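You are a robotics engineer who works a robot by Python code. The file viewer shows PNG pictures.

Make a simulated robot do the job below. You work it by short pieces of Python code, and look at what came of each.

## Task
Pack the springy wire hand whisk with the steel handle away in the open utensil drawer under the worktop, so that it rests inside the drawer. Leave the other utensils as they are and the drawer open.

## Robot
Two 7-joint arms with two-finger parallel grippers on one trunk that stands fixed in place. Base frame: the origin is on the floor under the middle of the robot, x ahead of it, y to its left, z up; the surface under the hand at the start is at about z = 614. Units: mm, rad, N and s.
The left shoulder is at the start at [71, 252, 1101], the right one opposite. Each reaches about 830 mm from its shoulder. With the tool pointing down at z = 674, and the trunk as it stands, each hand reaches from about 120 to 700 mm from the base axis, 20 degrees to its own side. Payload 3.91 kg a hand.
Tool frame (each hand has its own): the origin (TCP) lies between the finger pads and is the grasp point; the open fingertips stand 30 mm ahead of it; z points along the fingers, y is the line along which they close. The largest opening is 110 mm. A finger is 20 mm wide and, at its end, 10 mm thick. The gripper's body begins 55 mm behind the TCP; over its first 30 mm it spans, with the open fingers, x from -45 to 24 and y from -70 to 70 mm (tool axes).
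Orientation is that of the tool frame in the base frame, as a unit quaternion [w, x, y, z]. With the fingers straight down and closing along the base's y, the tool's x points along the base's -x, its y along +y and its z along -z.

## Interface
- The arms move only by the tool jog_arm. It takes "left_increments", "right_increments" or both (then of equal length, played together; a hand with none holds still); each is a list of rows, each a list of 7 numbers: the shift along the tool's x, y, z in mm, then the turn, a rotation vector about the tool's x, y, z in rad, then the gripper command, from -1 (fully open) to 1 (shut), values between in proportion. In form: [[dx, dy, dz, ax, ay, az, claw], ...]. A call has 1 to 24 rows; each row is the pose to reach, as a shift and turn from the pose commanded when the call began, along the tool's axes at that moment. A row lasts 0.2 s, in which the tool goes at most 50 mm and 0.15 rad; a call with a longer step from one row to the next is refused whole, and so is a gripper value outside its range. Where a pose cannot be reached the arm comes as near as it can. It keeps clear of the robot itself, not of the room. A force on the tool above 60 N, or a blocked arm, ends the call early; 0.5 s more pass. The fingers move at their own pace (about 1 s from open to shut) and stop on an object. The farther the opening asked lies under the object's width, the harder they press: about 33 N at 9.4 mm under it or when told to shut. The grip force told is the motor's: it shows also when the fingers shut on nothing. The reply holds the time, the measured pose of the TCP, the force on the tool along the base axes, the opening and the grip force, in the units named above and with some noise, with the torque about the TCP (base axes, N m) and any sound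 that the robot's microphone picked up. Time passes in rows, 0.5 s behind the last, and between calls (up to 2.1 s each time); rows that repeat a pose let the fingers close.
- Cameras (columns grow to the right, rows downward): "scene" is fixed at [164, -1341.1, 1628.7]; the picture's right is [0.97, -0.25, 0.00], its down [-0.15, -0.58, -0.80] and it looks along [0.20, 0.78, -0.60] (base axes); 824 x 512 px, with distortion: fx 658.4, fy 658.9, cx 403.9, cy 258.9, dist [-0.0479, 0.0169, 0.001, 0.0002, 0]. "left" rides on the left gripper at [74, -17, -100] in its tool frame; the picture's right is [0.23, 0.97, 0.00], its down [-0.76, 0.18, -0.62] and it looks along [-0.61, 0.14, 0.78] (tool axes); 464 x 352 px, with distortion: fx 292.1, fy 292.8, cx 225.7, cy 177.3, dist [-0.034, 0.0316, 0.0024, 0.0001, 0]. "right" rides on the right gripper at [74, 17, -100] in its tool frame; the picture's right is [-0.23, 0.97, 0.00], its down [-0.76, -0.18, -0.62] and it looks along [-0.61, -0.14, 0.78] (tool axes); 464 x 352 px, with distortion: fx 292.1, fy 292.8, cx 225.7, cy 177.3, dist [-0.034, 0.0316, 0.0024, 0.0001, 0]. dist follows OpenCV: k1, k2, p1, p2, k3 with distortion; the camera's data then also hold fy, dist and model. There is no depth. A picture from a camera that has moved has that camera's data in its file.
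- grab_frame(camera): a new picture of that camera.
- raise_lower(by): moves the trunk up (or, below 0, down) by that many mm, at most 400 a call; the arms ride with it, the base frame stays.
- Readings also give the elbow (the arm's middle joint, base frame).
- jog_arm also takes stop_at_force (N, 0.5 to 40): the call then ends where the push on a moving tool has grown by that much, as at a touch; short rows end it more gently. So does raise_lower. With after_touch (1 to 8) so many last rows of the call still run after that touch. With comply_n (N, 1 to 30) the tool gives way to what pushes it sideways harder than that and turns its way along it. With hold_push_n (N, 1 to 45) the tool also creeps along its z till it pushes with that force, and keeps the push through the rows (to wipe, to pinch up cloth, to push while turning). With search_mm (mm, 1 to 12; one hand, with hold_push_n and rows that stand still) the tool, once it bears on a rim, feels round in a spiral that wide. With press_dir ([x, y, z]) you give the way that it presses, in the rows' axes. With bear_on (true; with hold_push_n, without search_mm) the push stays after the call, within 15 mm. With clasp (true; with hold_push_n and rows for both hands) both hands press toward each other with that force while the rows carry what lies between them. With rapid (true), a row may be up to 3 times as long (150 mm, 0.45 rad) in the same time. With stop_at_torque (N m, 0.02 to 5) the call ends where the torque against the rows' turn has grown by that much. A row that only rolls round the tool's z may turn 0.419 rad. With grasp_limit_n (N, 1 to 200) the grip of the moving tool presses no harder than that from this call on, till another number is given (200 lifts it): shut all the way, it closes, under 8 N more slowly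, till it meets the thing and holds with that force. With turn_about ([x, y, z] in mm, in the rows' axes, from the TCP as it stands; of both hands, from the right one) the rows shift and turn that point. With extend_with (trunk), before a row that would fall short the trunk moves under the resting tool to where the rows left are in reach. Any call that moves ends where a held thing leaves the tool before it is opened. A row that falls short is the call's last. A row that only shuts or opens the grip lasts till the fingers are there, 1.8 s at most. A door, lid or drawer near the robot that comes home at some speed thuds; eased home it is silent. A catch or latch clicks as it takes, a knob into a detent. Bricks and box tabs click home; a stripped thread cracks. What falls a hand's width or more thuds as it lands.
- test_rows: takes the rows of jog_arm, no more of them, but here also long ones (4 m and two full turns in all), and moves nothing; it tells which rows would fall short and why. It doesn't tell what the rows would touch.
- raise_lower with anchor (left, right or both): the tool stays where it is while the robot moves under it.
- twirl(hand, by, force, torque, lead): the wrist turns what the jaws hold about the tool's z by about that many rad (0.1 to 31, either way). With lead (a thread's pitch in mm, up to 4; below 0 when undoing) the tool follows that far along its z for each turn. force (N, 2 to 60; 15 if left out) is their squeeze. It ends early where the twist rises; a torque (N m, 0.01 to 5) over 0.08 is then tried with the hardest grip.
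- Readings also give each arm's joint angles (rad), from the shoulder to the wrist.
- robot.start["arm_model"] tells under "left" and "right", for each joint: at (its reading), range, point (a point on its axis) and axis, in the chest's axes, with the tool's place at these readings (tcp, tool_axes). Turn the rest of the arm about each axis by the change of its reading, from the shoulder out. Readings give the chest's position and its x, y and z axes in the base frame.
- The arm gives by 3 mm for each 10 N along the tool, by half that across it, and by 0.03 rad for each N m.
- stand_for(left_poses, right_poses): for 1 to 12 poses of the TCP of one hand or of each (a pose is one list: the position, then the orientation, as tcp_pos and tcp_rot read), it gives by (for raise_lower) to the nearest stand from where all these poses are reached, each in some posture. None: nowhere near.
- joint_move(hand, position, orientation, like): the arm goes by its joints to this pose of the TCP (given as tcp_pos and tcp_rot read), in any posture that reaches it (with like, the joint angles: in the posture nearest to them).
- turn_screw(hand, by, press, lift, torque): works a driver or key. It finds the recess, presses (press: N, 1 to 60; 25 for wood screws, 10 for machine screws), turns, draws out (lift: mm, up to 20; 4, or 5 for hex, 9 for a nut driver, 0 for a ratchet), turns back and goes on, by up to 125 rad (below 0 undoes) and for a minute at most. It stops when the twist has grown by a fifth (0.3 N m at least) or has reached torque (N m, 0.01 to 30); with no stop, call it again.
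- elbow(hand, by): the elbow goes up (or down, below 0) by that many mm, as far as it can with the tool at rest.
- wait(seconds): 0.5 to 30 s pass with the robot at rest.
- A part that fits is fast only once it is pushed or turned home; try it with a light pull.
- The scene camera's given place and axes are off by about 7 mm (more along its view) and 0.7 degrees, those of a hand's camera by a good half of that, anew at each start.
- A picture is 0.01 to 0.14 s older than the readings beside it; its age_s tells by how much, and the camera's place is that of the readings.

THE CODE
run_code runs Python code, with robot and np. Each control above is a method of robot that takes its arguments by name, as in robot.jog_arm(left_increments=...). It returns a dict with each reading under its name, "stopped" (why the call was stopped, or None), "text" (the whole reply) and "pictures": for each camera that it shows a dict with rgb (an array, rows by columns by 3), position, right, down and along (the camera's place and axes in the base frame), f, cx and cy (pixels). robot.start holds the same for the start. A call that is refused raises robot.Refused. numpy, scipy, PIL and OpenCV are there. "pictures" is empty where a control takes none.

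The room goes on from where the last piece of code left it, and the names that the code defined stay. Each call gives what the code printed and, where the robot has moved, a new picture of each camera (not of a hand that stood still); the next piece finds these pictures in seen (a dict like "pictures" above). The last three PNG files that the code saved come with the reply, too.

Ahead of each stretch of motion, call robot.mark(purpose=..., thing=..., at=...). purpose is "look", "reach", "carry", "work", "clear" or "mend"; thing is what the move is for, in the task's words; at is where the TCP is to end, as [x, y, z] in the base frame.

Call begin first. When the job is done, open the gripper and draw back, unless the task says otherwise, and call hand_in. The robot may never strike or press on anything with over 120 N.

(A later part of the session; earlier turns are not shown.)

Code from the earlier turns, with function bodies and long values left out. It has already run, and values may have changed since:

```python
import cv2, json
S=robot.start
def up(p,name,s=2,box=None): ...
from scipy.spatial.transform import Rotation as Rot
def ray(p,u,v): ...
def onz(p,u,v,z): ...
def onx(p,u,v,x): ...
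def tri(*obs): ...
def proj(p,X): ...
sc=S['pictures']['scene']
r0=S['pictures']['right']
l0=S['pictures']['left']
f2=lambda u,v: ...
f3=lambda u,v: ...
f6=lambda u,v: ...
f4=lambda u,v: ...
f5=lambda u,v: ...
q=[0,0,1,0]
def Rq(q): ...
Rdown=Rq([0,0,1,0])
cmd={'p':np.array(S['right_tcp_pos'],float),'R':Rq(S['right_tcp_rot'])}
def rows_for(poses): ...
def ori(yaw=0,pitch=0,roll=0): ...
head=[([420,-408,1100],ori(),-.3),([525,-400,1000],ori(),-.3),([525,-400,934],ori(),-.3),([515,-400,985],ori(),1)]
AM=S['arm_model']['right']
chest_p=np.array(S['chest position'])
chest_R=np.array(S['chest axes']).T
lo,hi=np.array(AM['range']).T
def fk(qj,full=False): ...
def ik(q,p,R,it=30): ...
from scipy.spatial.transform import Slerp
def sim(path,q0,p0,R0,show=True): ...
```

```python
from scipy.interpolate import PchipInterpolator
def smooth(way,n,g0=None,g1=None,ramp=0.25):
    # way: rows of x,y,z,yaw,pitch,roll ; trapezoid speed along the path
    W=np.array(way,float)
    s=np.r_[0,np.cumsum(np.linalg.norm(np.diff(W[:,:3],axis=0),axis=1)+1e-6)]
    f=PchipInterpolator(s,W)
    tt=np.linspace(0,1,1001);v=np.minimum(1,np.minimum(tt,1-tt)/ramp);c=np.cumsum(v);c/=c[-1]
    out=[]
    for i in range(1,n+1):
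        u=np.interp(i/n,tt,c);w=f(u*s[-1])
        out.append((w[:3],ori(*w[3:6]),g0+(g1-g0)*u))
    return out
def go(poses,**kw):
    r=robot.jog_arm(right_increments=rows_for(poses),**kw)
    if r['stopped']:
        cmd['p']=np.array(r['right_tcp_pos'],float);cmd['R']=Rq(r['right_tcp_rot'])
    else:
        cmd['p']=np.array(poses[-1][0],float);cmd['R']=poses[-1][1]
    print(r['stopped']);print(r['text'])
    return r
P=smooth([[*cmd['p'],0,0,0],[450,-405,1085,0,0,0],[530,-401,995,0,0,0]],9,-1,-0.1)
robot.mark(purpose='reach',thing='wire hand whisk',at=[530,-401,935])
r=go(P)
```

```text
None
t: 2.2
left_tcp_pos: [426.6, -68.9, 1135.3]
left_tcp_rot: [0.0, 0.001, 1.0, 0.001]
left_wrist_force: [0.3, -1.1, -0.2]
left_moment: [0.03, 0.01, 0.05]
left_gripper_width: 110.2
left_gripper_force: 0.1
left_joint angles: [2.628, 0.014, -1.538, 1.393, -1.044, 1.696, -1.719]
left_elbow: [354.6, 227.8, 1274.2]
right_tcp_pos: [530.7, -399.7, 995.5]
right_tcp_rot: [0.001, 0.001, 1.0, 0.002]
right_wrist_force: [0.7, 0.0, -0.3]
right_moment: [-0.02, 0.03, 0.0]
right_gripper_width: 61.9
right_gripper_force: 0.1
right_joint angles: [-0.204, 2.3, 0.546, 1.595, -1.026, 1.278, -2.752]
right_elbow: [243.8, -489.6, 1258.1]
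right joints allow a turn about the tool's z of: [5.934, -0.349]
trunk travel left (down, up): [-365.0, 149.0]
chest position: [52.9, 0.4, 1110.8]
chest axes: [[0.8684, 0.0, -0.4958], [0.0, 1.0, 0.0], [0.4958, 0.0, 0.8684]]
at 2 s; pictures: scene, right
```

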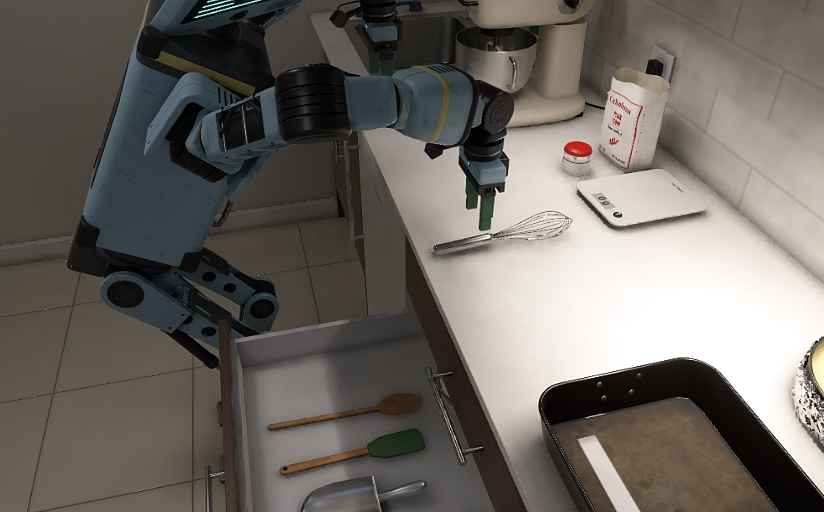

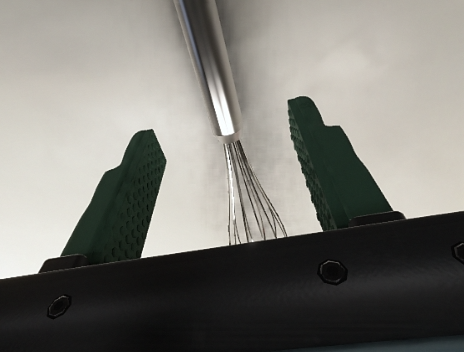

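```python
r1=seen['right'];s1=seen['scene'];st1=r
print({a:b for a,b in r1.items() if a!='rgb'})
up(r1,'a.png',5,(110,0,350,200))
up(s1,'b.png',8,(420,170,580,270))
up(r0,'c.png',10,(220,105,310,225))
Rt=Rq(r['right_tcp_rot']);pt=np.array(r['right_tcp_pos'])
for x in (10,-10):
  for y in (-41,-31,31,41):
    X=pt+Rt.apply([x,y,30]);print(x,y,X,(proj(r1,X)[0]-[110,0]+.5)*5-.5,(proj(s1,X)[0]-[420,170]+.5)*8-.5)
```

```text
{'position': array([ 456.3, -381.2, 1094.8]), 'right': array([0.2, 1. , 0. ]), 'down': array([ 0.8, -0.2,  0.6]), 'along': array([ 0.6, -0.1, -0.8]), 'f': 292.1, 'cx': 225.7, 'cy': 177.3, 'fy': 292.8, 'dist': array([-0.,  0.,  0.,  0.,  0.]), 'model': 'radial', 'age_s': 0.121}
10 -41 [ 520.7 -440.6  965.3] [155.7 685.8] [434.1 512.1]
10 -31 [ 520.7 -430.6  965.4] [247.5 666. ] [419.5 487.2]
10 31 [ 520.8 -368.6  965.6] [860.8 536.4] [332.9 340. ]
10 41 [ 520.8 -358.6  965.6] [966.6 514.4] [319.5 317.3]
-10 -41 [ 540.7 -440.6  965.4] [228.1 839.3] [519.4 499.5]
-10 -31 [ 540.7 -430.6  965.4] [313.8 822.4] [504.2 474.8]
-10 31 [ 540.8 -368.6  965.6] [882.7 712.1] [414.6 328.5]
-10 41 [ 540.8 -358.6  965.7] [980.2 693.4] [400.8 306. ]
at 2 s; pictures: a.png, b.png, c.png
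```

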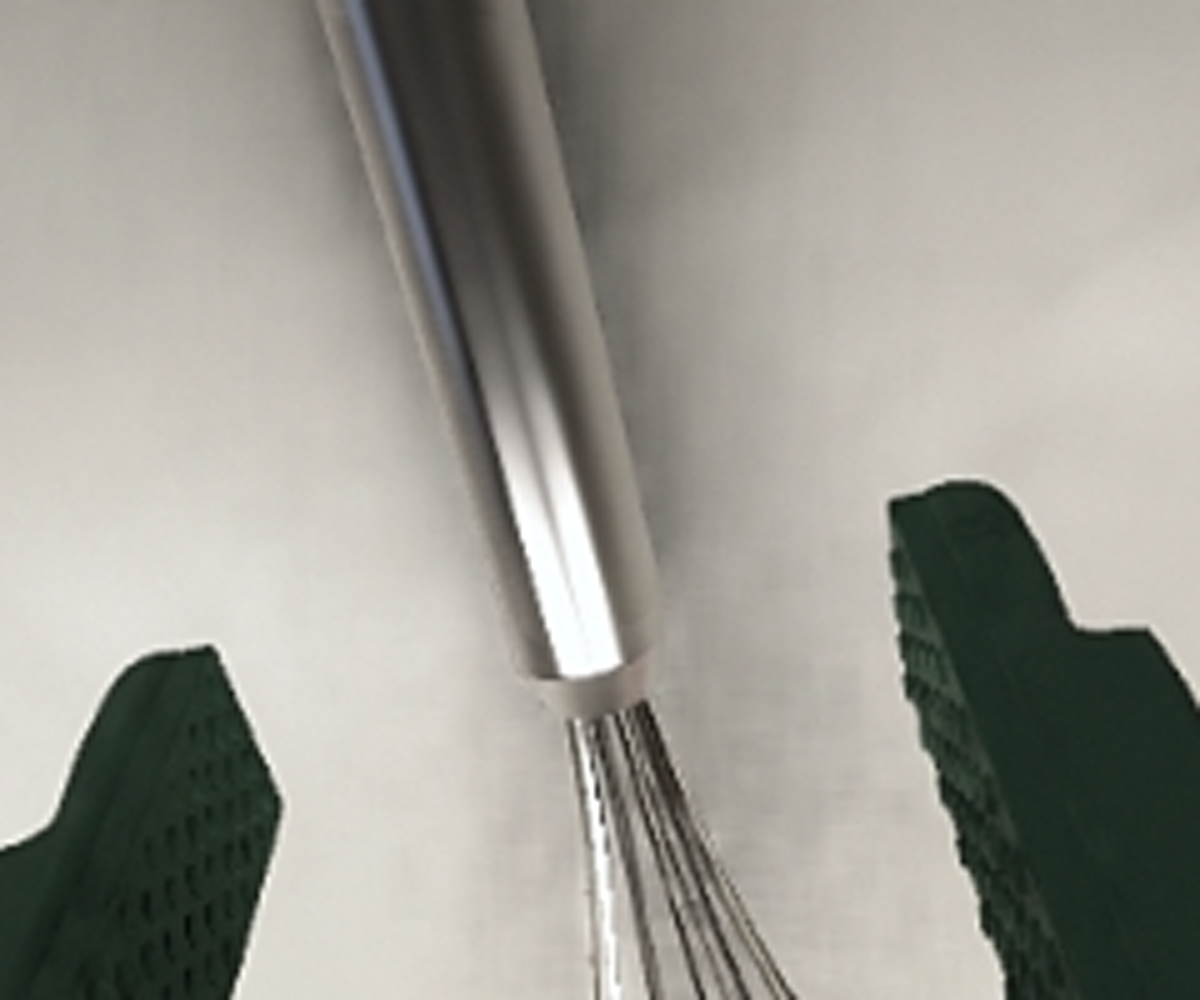

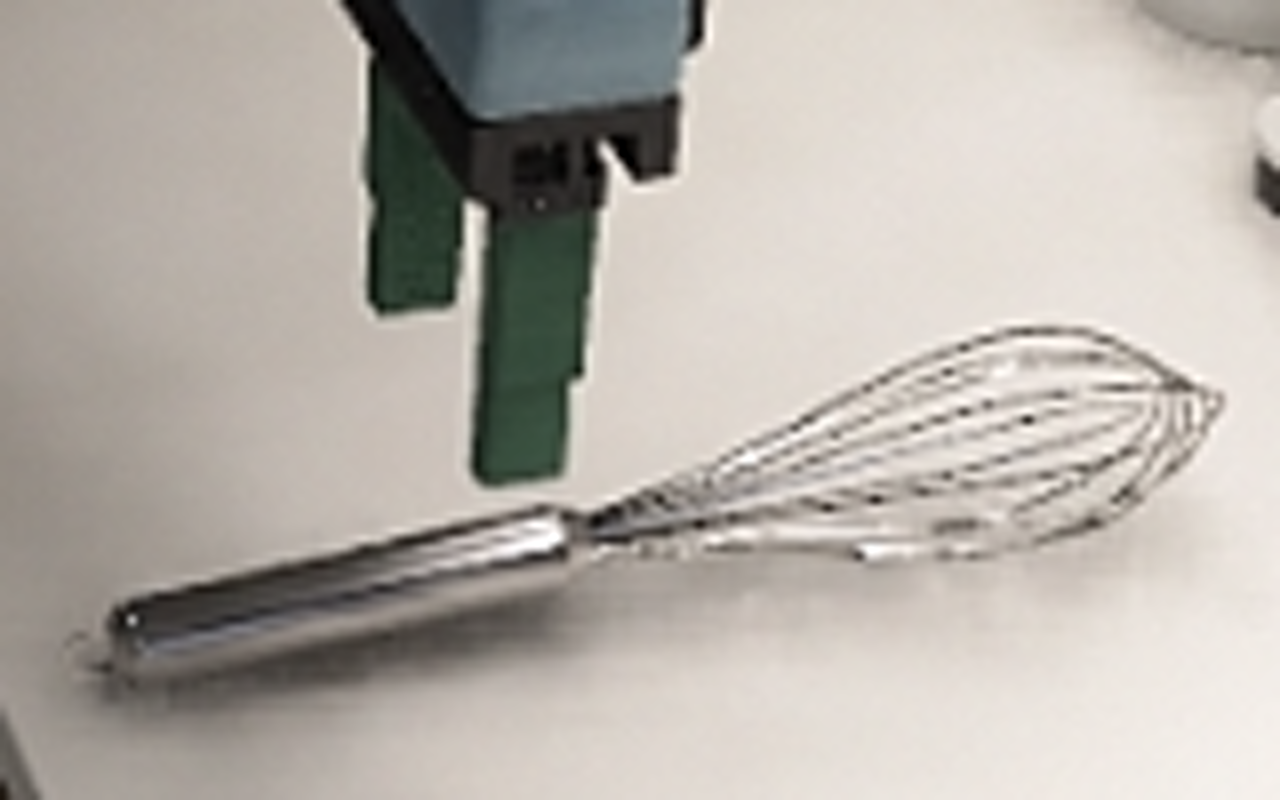

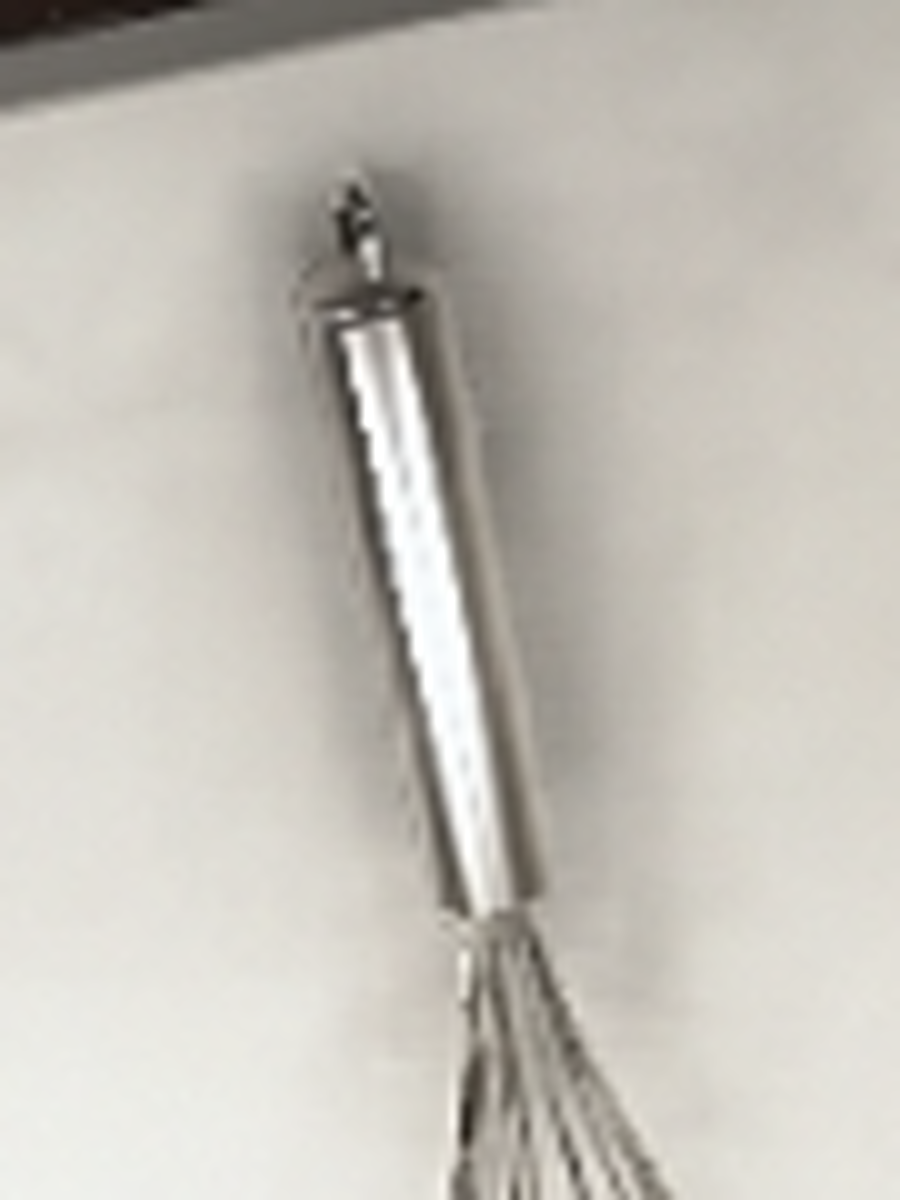

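```python
from scipy.optimize import least_squares
fa=lambda u,v:(110+(u+.5)/5-.5,(v+.5)/5-.5)
fb=lambda u,v:(420+(u+.5)/8-.5,170+(v+.5)/8-.5)
fc=lambda u,v:(220+(u+.5)/10-.5,105+(v+.5)/10-.5)
def corr(p,e):
    A=np.array([p['right'],p['down'],p['along']]).T
    B=A@Rot.from_rotvec(e[3:]).as_matrix()
    o=dict(p);o['position']=p['position']+A@e[:3];o['right'],o['down'],o['along']=B.T
    return o
pts={
 'butt':[(sc,f6(146,362)),(r0,fc(372,285))],
 'neck':[(sc,fb(590,528)),(r0,fc(497,905)),(r1,fa(605,695))],
 'shoulder':[(sc,fb(562,535)),(r1,fa(588,632))],
 'ring':[(sc,fb(68,655)),(r0,fc(350,175))],
 'spoon':[(sc,f4(920,568)),(r0,f5(462,247))],
 'spL':[(sc,f4(908,675)),(r0,f5(312,226))],
 'spR':[(sc,f4(938,752)),(r0,f5(202,258))],
 'scoop':[(sc,f2(851,972)),(r0,f3(274,164))],
 'hL':[(sc,f4(950,433)),(r0,f5(197,426))],
 'hR':[(sc,f4(1091,812)),(r0,f3(95,334))],
 'pL':[(sc,f4(1046,453)),(r0,f5(185,543))],
 'pR':[(sc,f4(1171,751)),(r0,f3(167,382))],
 'fbl':[(sc,(340+394/6,200+520/6)),(r0,f5(1088,266))],
}
names=list(pts)
known=[(pt+Rt.apply([10,-41,30]),fb(480,486)),(pt+Rt.apply([-10,-41,30]),fb(565,476)),(pt+Rt.apply([10,31,30]),fb(378,315)),(pt+Rt.apply([-10,31,30]),fb(456,305))]
R00=Rq(S['right_tcp_rot']);p00=np.array(S['right_tcp_pos'])
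def res(x,wf):
    es,er,dw,dz=x[:6],x[6:12],x[12],x[13];X=x[14:].reshape(-1,3);o=[]
    o+=list(es/np.array([5,5,10,.008,.008,.008]));o+=list(er/np.array([2.5,2.5,5,.004,.004,.004]));o+=[dw/1.5,dz/1.5]
    for n,Xi in zip(names,X):
        for p,uv in pts[n]:
            o+=list((proj(corr(p,es if p is sc else er),Xi)[0]-uv)/1.0)
    for Xi,uv in known:o+=list((proj(corr(sc,es),Xi)[0]-uv)/0.7)
    for (xx,sg),uv in [((10,-1),fa(214,646)),((10,1),fa(888,500)),((-10,-1),fa(283,803))]:
        o+=list(wf*(proj(corr(r1,er),pt+Rt.apply([xx,sg*(31+dw),30+dz]))[0]-uv))
    for (xx,sg),uv in [((10,-1),f3(320,419)),((10,1),f3(1030,265)),((-10,-1),f3(370,511)),((-10,1),f3(1029,383))]:
        o+=list(wf*(proj(corr(r0,er),p00+R00.apply([xx,sg*(55.2+dw),30+dz]))[0]-uv))
    d=dict(zip(names,X))
    o+=[(d['spL'][2]-620)/4,(d['spR'][2]-620)/4,(d['hL'][2]-d['hR'][2])/1,(d['pL'][2]-d['pR'][2])/1]
    return np.array(o)
for wf in (0.01,0.7):
    x0=np.r_[np.zeros(14),np.concatenate([tri(*[(p,*uv) for p,uv in pts[n]])[0] for n in names])]
    sol=least_squares(res,x0,args=(wf,),x_scale='jac');x=sol.x
    print(wf,sol.cost,x[:3],np.degrees(x[3:6]),x[6:9],np.degrees(x[9:12]),x[12:14])
    for n,Xi in zip(names,x[14:].reshape(-1,3)):print(' ',n,Xi)
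ES,ER=x[:6],x[6:12]
scC=corr(sc,ES);r0C=corr(r0,ER);r1C=corr(r1,ER)
for z in (905,915,925):
    print(z,onz(r1C,*fa(318,10),z),onz(r1C,*fa(527,0),z),onz(r1C,*fa(515,645),z+5),onz(r1C,*fa(663,615),z+5))
```

```text
0.01 7.398842053923695 [-0.8  0.6  0.9] [-0.2 -0.5  0.4] [-0.1  2.6  6.3] [-0.  -0.1  0. ] [ 0. -0.]
  butt [ 450.7 -403.2  911.6]
  neck [ 563.  -402.5  920.3]
  shoulder [ 554.1 -402.8  918.9]
  ring [ 437.  -403.1  908.3]
  spoon [ 393.9 -505.7  621.9]
  spL [ 371.9 -565.   619. ]
  spR [ 373.  -613.6  621.3]
  scoop [ 349.7 -706.3  644.5]
  hL [ 386.8 -579.1  795.4]
  hR [ 385.4 -780.2  795.7]
  pL [ 424.5 -600.1  793.6]
  pR [ 424.1 -759.9  793.7]
  fbl [ 426.  -273.8  724.4]
0.7 14.794999075962915 [-0.3  0.5  0.6] [-0.2 -0.5  0.4] [0.5 1.1 6.2] [-0.1 -0.  -0. ] [ 1.4 -1.2]
  butt [ 450.2 -402.3  910.6]
  neck [ 562.3 -401.7  919.2]
  shoulder [ 553.5 -402.1  917.8]
  ring [ 436.5 -402.3  907.4]
  spoon [ 393.4 -505.2  621.2]
  spL [ 371.5 -564.6  618.6]
  spR [ 372.6 -613.2  620.8]
  scoop [ 349.5 -705.9  643.7]
  hL [ 386.4 -578.5  794.6]
  hR [ 385.2 -779.8  794.9]
  pL [ 424.2 -599.5  792.8]
  pR [ 424.  -759.4  792.9]
  fbl [ 425.3 -273.2  723.8]
905 [ 477.3 -415.1  905. ] [ 481.8 -392.4  905. ] [ 556.7 -413.3  910. ] [ 556.9 -392.3  910. ]
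915 [ 476.5 -413.3  915. ] [ 480.6 -391.8  915. ] [ 551.4 -411.6  920. ] [ 551.6 -391.7  920. ]
925 [ 475.6 -411.5  925. ] [ 479.5 -391.2  925. ] [ 546.1 -409.9  930. ] [ 546.3 -391.1  930. ]
at 2 s; pictures: none, as the robot has not moved
```

```python
print('tip',onz(scC,*fb(1223,400),931))
robot.mark(purpose='reach',thing='wire hand whisk',at=[532,-402.5,935])
P=smooth([[*cmd['p'],0,0,0],[532,-402.5,935,0,0,0]],5,-0.1,-0.1,ramp=.4)
P+=[(P[-1][0],P[-1][1],1)]
r=go(P)
```

```text
tip [ 722.1 -404.9  931. ]
None
t: 4.2
left_tcp_pos: [426.5, -68.8, 1135.3]
left_tcp_rot: [0.0, 0.001, 1.0, 0.001]
left_wrist_force: [-0.1, 0.1, -0.5]
left_moment: [0.01, 0.0, -0.01]
left_gripper_width: 110.2
left_gripper_force: 0.2
left_joint angles: [2.628, 0.014, -1.538, 1.393, -1.044, 1.696, -1.719]
left_elbow: [355.7, 225.6, 1271.4]
right_tcp_pos: [533.7, -402.7, 935.9]
right_tcp_rot: [0.001, 0.001, 1.0, 0.002]
right_wrist_force: [-0.5, 1.2, 0.6]
right_moment: [-0.02, -0.03, 0.01]
right_gripper_width: 19.1
right_gripper_force: 33.1
right_joint angles: [-0.312, 2.293, 0.522, 1.614, -1.079, 1.147, -2.735]
right_elbow: [256.9, -492.2, 1237.1]
right joints allow a turn about the tool's z of: [5.934, -0.349]
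trunk travel left (down, up): [-365.0, 149.0]
chest position: [52.8, 0.4, 1110.8]
chest axes: [[0.8685, 0.0, -0.4958], [0.0, 1.0, 0.0], [0.4958, 0.0, 0.8685]]
at 4 s; pictures: scene, right
```

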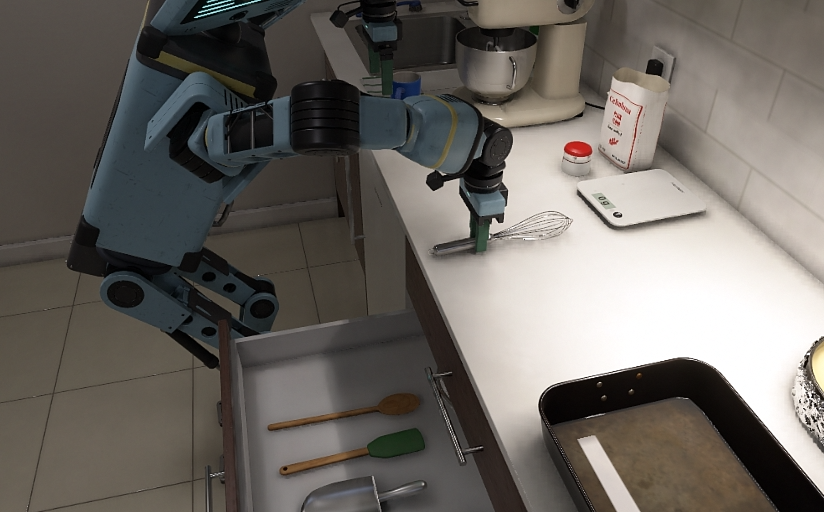

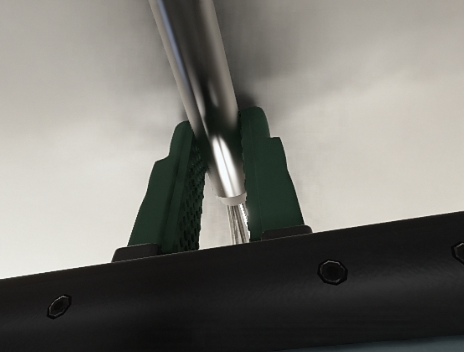

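```python
st2=r;r2=seen['right'];s2=seen['scene']
print('floor corner',onz(scC,*f4(215,432),614), 'floor far',onz(scC,*f4(930,298),614), 'front inner floor',onz(scC,*f4(252,1000),614))
print('spoon butt',onz(scC,*f4(312,671),620),'tip',onz(scC,*f4(920,568),620),'bowl left',onz(scC,*f4(850,533),622))
print('rim',onz(scC,*f4(186,330),685),onz(scC,*f4(890,208),685), 'front top',onz(scC,*f4(147,238),718),onz(scC,*f4(186,1000),718))
print('right floor edge',onz(r0C,*f5(930,295),614),onz(r0C,*f5(900,5),614),'bowl left',onz(r0C,*f5(500,150),622))
print('worktop edge',onz(r0C,*f3(0,492),900),onz(r0C,*f3(1028,268),900),onz(scC,*f2(1060,1020),900))
print('round thing',onz(r0C,*f5(420,385),630),onz(r0C,*f5(510,397),630))
def clear(P):
    m=[1e9]*3
    prev=(cmd['p'],cmd['R'])
    for k,(p,R,g) in enumerate(P):
        Y=R*Rdown.inv()
        for dx,dz,rad in [(-92,-28,7),(-80,-25,11),(20,-18,11),(140,-8,32),(170,-6,18),(188,-5,2)]:
            c=p+Y.apply([dx,0,dz])
            d0=np.linalg.norm([max(415-c[0],0),max(c[2]-900,720-c[2],0)])-rad
            d1=np.linalg.norm([max(380-c[0],0),max(c[1]+578,0),max(abs(c[2]-795)-6,0)])-rad
            d2=np.linalg.norm([max(c[0]-62,0),max(c[2]-720,0)])-rad
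            if k>2:m=np.minimum(m,[d0,d1,d2])
    return m
cands={}
for ym,xm,yaw in [(-490,190,0),(-490,195,-8),(-485,200,-12),(-480,205,-15),(-500,195,-8)]:
    W=[[*cmd['p'],0,0,0],[522,-403,968,0,0,0],[470,-414,982,yaw*.15,0,0],[320,(-402+2*ym)/3-5,982,yaw*.7,0,0],[xm+22,ym+2,968,yaw,0,0],[xm,ym,920,yaw,0,0],[xm-3,ym+5,860,yaw*.9,0,0],[192,ym+28,795,yaw*.55,0,0],[192,-420,735,yaw*.2,0,0],[196,-398,690,0,0,0]]
    P=smooth(W,24,1,1,ramp=.18);cands[(ym,xm,yaw)]=P
    print(ym,xm,yaw,'clear',clear(P),'step',max(np.linalg.norm(a[0]-b[0]) for a,b in zip(P,P[1:])).round(1),'margin',round(sim(P,st2['right_joint angles'],cmd['p'],cmd['R'],False),3),robot.test_rows(right_increments=rows_for(P))['text'])
up(s2,'b.png',8,(410,160,580,270))
```

```text
floor corner [  59.6 -315.9  614. ] floor far [ 451.8 -313.4  614. ] front inner floor [  55.7 -658.5  614. ]
spoon butt [  96.5 -492.4  620. ] tip [ 394.3 -504.   620. ] bowl left [ 365.9 -474.9  622. ]
rim [  56.3 -311.2  685. ] [ 429.4 -312.6  685. ] front top [  43.6 -273.2  718. ] [  42.  -722.3  718. ]
right floor edge [ 459.5 -315.2  614. ] [ 347.5 -315.   614. ] bowl left [ 360.6 -479.1  622. ]
worktop edge [ 420.  -798.3  900. ] [ 418.5 -283.9  900. ] [ 415.6 -936.2  900. ]
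round thing [ 442.  -538.6  630. ] [ 456.2 -501.7  630. ]
-490 190 0 clear [32.6 82.7 31. ] step 38.1 margin 0.011 every row is in reach
-490 195 -8 clear [32.7 68.9 31.1] step 37.8 margin 0.039 every row is in reach
-485 200 -12 clear [30.4 65.7 31.1] step 37.2 margin 0.03 every row is in reach
-480 205 -15 clear [27.6 63.8 31.2] step 36.6 margin 0.017 every row is in reach
-500 195 -8 clear [32.6 61.  31.1] step 38.4 margin 0.05 every row is in reach
at 4 s; pictures: scene, b.png
```

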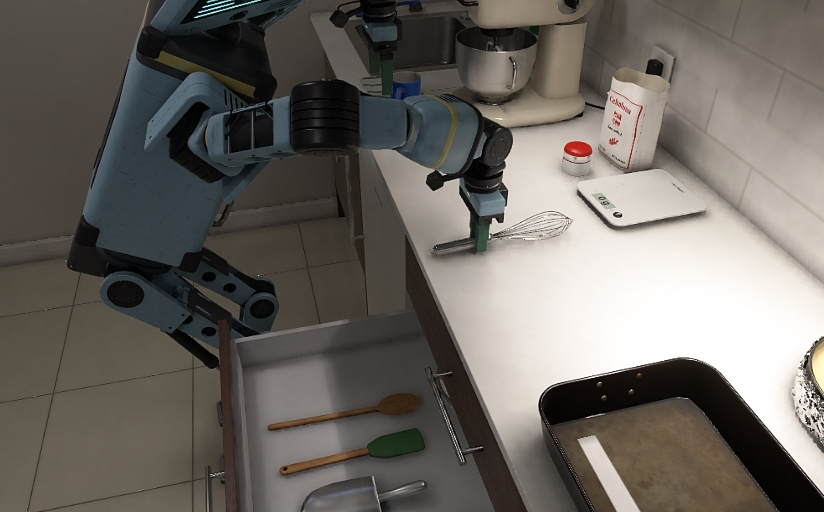

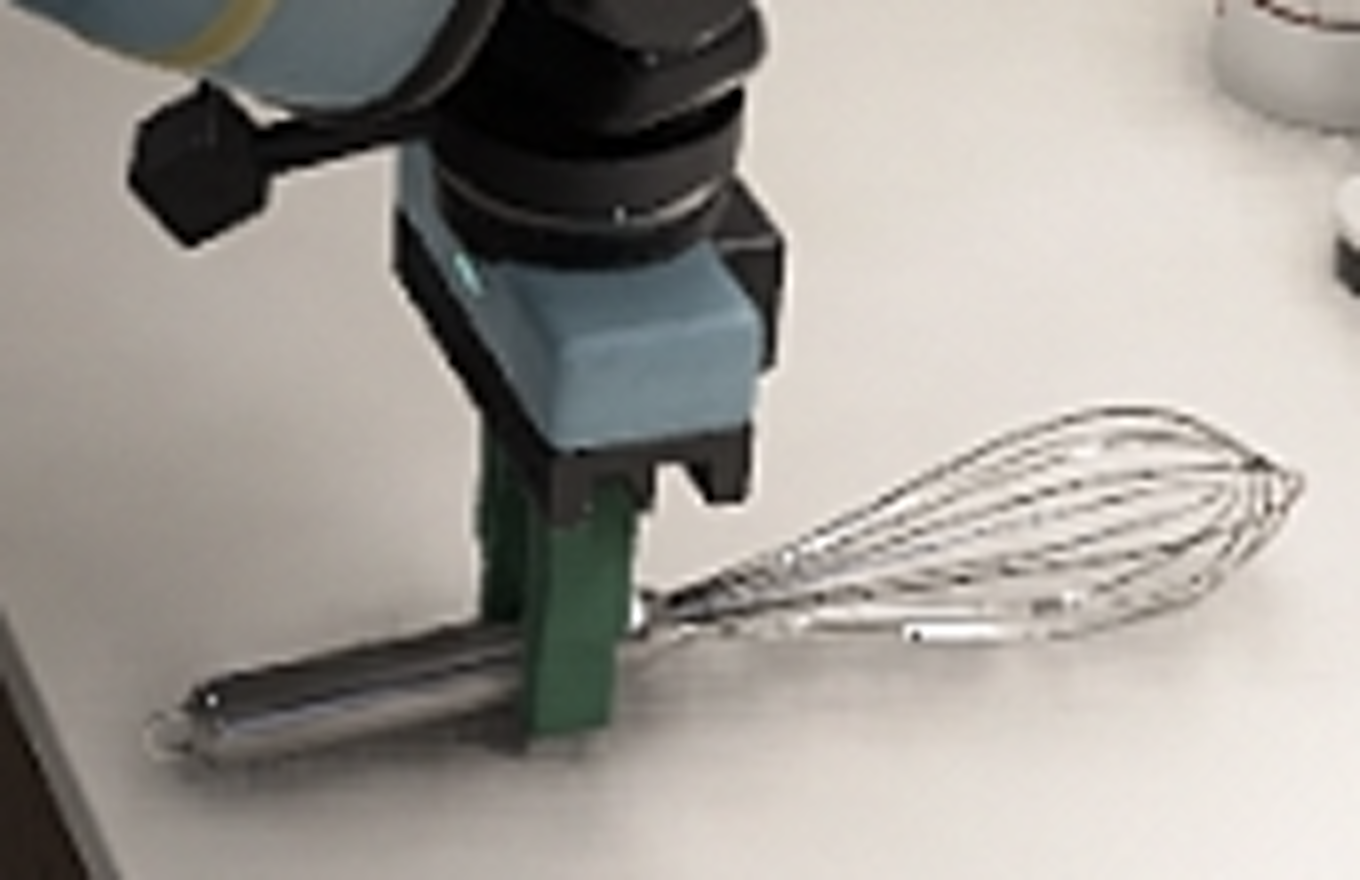

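```python
robot.mark(purpose='carry',thing='wire hand whisk',at=[200,-397,649])
r=go(cands[(-500,195,-8)])
```

```text
stopped in row 24 (right hand): the held thing left the tool; the commanded pose is now the measured one
t: 9.9
left_tcp_pos: [426.7, -68.9, 1135.2]
left_tcp_rot: [0.0, 0.001, 1.0, 0.001]
left_wrist_force: [-0.1, 0.9, 0.4]
left_moment: [0.02, 0.04, 0.0]
left_gripper_width: 110.2
left_gripper_force: 0.1
left_joint angles: [2.635, 0.012, -1.534, 1.389, -1.042, 1.702, -1.719]
left_elbow: [354.3, 223.8, 1271.6]
right_tcp_pos: [195.8, -398.2, 690.9]
right_tcp_rot: [0.002, 0.002, 1.0, 0.001]
right_wrist_force: [-0.6, -0.7, 0.1]
right_moment: [-0.01, 0.01, 0.0]
right_gripper_width: 0.0
right_gripper_force: 23.7
right_joint angles: [-0.583, 1.147, 0.281, 2.396, -2.381, 1.189, -2.447]
right_elbow: [-35.7, -558.6, 1013.1]
right joints allow a turn about the tool's z of: [6.283, -0.698]
trunk travel left (down, up): [-362.0, 152.0]
chest position: [53.5, -0.2, 1107.6]
chest axes: [[0.8667, 0.0, -0.4988], [0.0, 1.0, 0.0001], [0.4988, 0.0, 0.8667]]
stopped in row 24 (right hand): the held thing left the tool; the commanded pose is now the measured one
at 10 s; pictures: scene, right
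```

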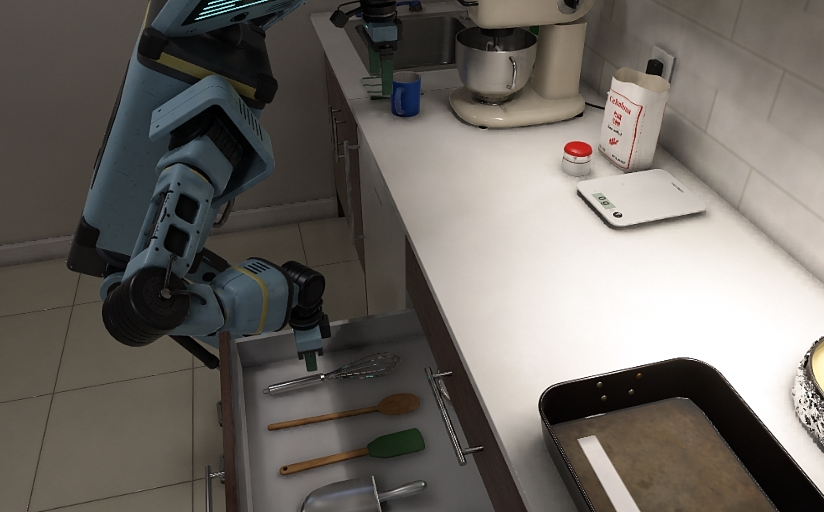

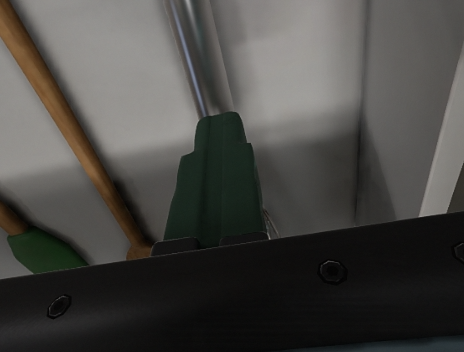

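```python
st3=r;s3=seen['scene'];r3=seen['right']
s4=robot.grab_frame(camera='scene')['pictures']['scene'];g=robot.grab_frame(camera='right');r4=g['pictures']['right'];print(g['text'])
gam=lambda p:(255*(p['rgb']/255.)**0.65).astype(np.uint8)
up(gam(s4),'a.png',6,(215,310,455,490))
up(gam(r4),'b.png',3)
d=np.abs(s4['rgb'].astype(int)-sc['rgb'].astype(int)).max(2);d2=np.abs(s4['rgb'].astype(int)-s3['rgb'].astype(int)).max(2)
up(np.clip(np.vstack([d,d2])*4,0,255).astype(np.uint8),'c.png',1.5)
```

```text
taken
at 10 s; pictures: a.png, b.png, c.png
```

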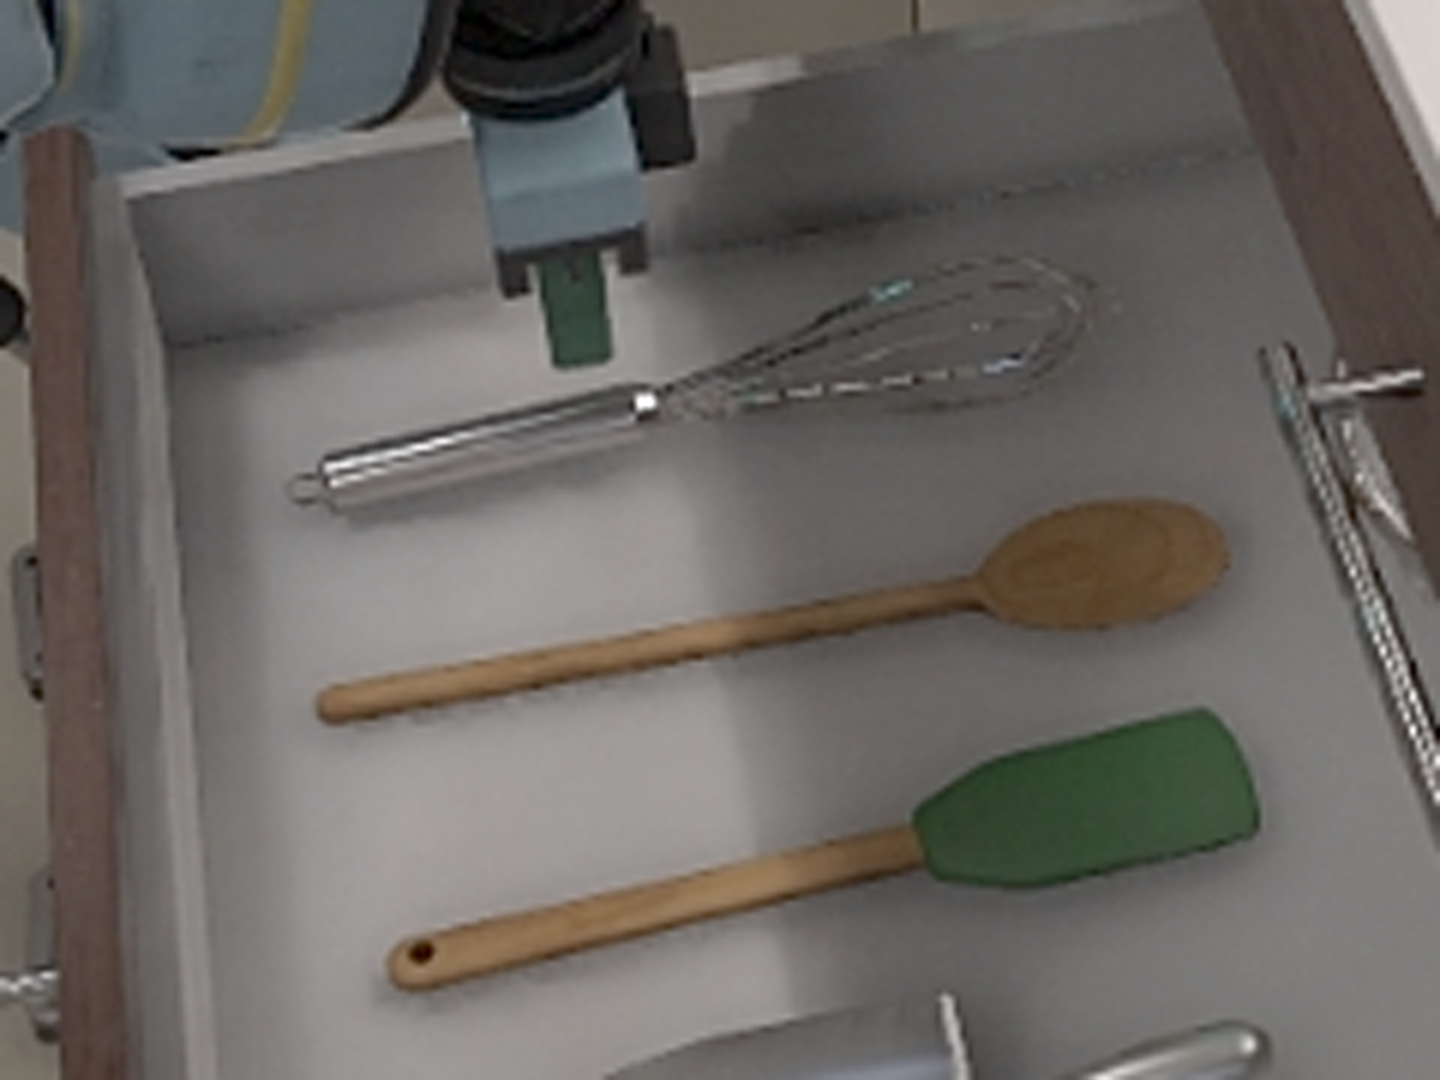

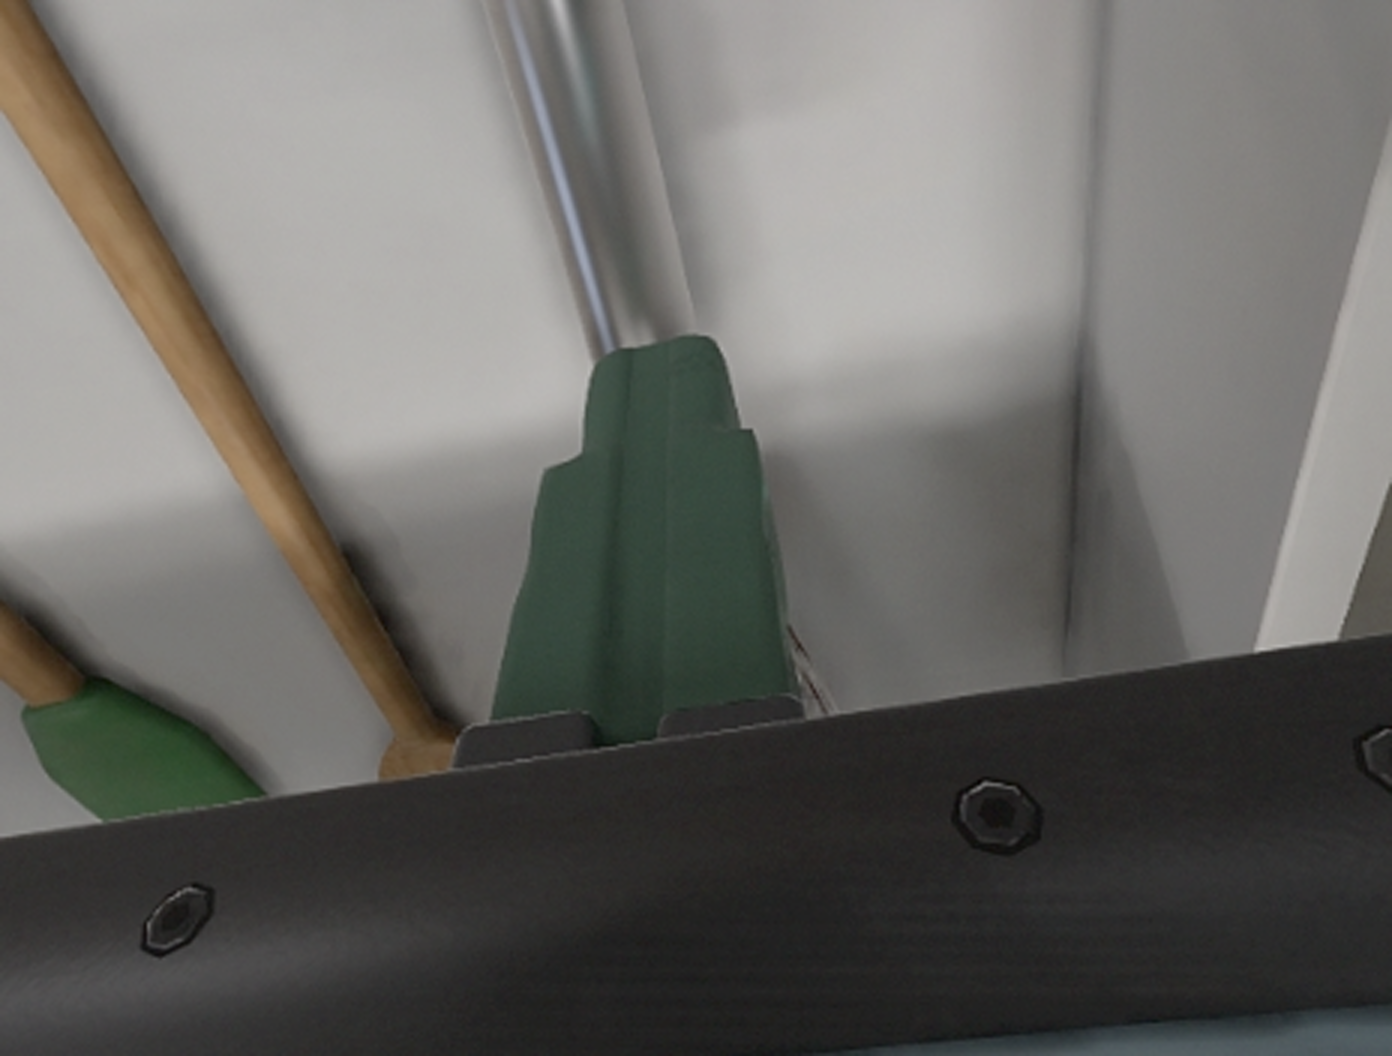

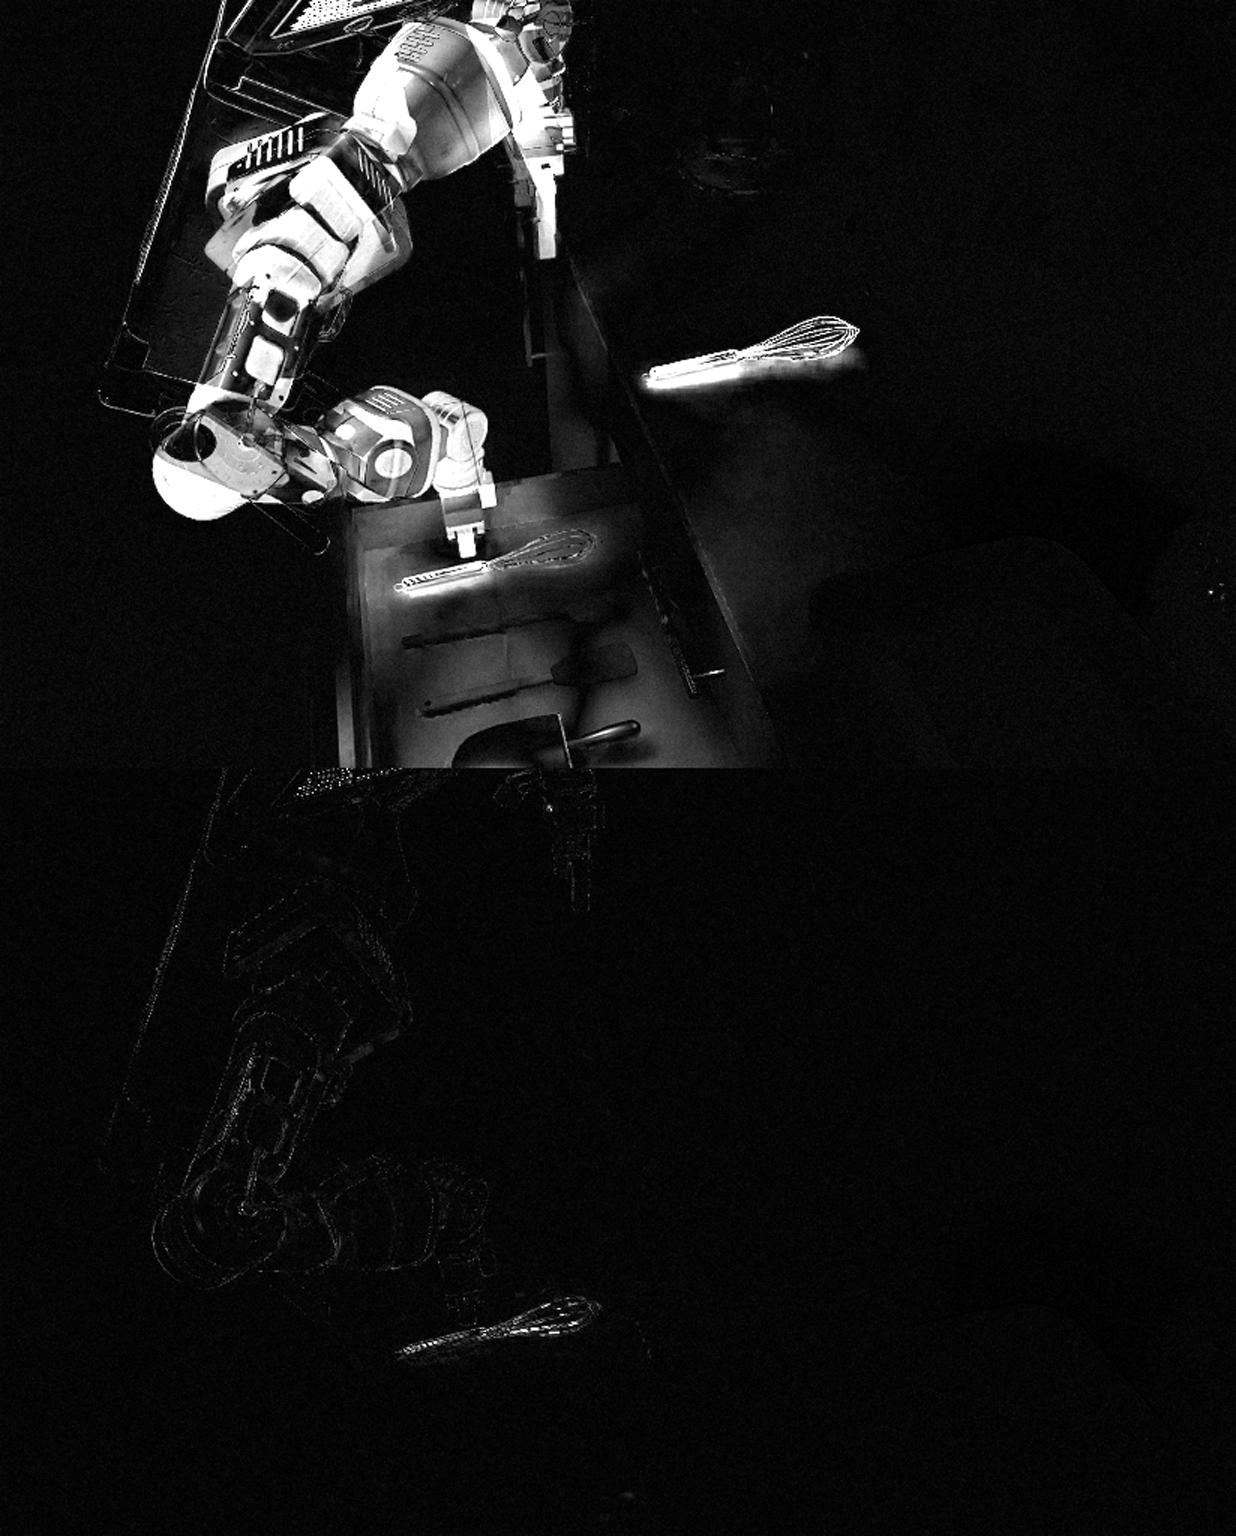

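```python
fd=lambda u,v:(215+(u+.5)/6-.5,310+(v+.5)/6-.5)
print('ring',onz(scC,*fd(288,490),624),'neck',onz(scC,*fd(657,402),633),'tip',onz(scC,*fd(1120,300),645))
P=smooth([[*cmd['p'],0,0,0],[215,-405,745,0,0,0],[275,-440,830,0,0,0]],7,1,-1,ramp=.3)
t=robot.test_rows(right_increments=rows_for(P))['text'];print(t)
if 'every row is in reach' in t:
    robot.mark(purpose='clear',thing='wire hand whisk',at=[275,-440,830])
    r=go(P)
```

```text
ring [  94.6 -401.9  624. ] neck [ 220.4 -402.1  633. ] tip [ 381.3 -406.9  645. ]
every row is in reach
None
t: 12.0
left_tcp_pos: [426.5, -68.9, 1135.3]
left_tcp_rot: [0.0, 0.001, 1.0, 0.001]
left_wrist_force: [-0.3, 0.2, -0.5]
left_moment: [0.0, -0.03, 0.03]
left_gripper_width: 110.2
left_gripper_force: 0.0
left_joint angles: [2.635, 0.012, -1.534, 1.389, -1.042, 1.702, -1.719]
left_elbow: [354.3, 223.8, 1271.6]
right_tcp_pos: [274.7, -439.4, 830.0]
right_tcp_rot: [0.0, 0.0, 1.0, 0.002]
right_wrist_force: [0.2, 0.2, 0.2]
right_moment: [0.04, 0.0, 0.03]
right_gripper_width: 110.2
right_gripper_force: 0.1
right_joint angles: [-0.539, 1.21, 0.866, 2.4, -1.848, 1.55, -2.608]
right_elbow: [-1.9, -570.7, 1035.4]
right joints allow a turn about the tool's z of: [5.76, -0.349]
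trunk travel left (down, up): [-362.0, 152.0]
chest position: [53.3, -0.1, 1107.6]
chest axes: [[0.8668, 0.0, -0.4986], [0.0, 1.0, 0.0], [0.4986, 0.0, 0.8668]]
at 12 s; pictures: scene, right
```

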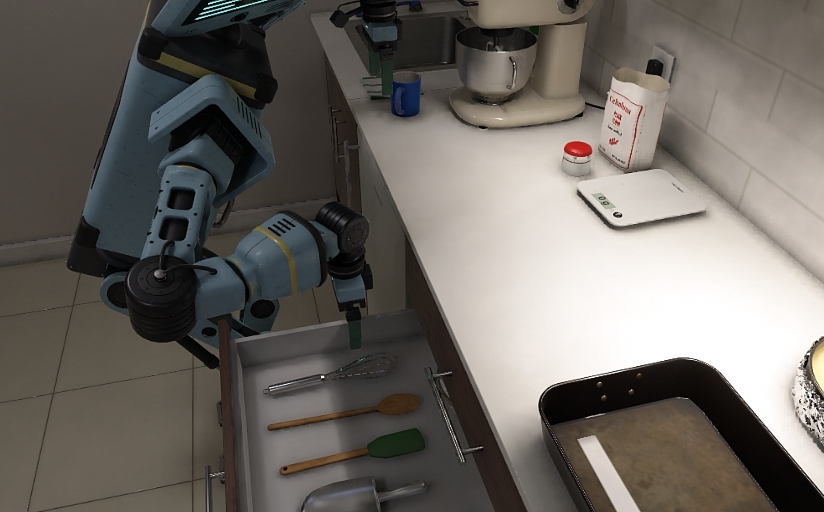

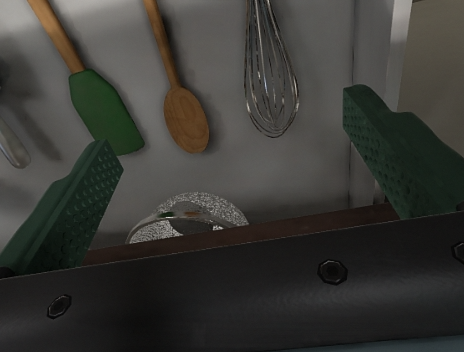

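```python
a=seen['right'];fr=[a]
for i in range(3):
    fr.append(robot.grab_frame(camera='right')['pictures']['right'])
bl=lambda p:cv2.GaussianBlur(p['rgb'].astype(float).mean(2),(0,0),0.8)[0:150,225:320]
print([round(float(np.abs(bl(x)-bl(y)).max()),1) for x,y in zip(fr,fr[1:])])
up(np.hstack([gam(p)[0:150,225:320] for p in fr]),'a.png',4)
c=corr(fr[-1],ER)
print('spoon tip',onz(c,196,153,621),'was [393,-505]; spatula corner',onz(c,144,146,619),'was [372,-565]; whisk tip',onz(c,274,137,645))
```

```text
[7.2, 3.3, 10.3]
spoon tip [ 396.  -506.2  621. ] was [393,-505]; spatula corner [ 372.4 -566.3  619. ] was [372,-565]; whisk tip [ 380.5 -409.8  645. ]
at 12 s; pictures: a.png
```

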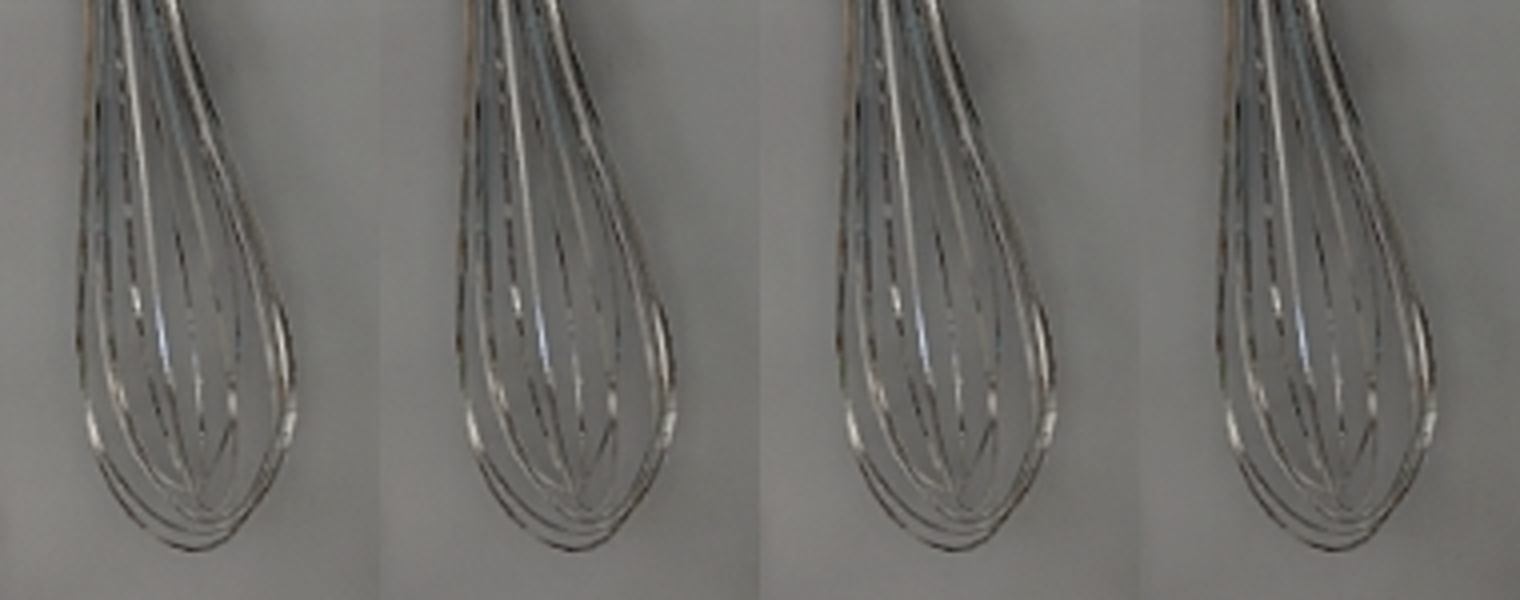

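Request:
hand_in()

```text
Handed in.
```

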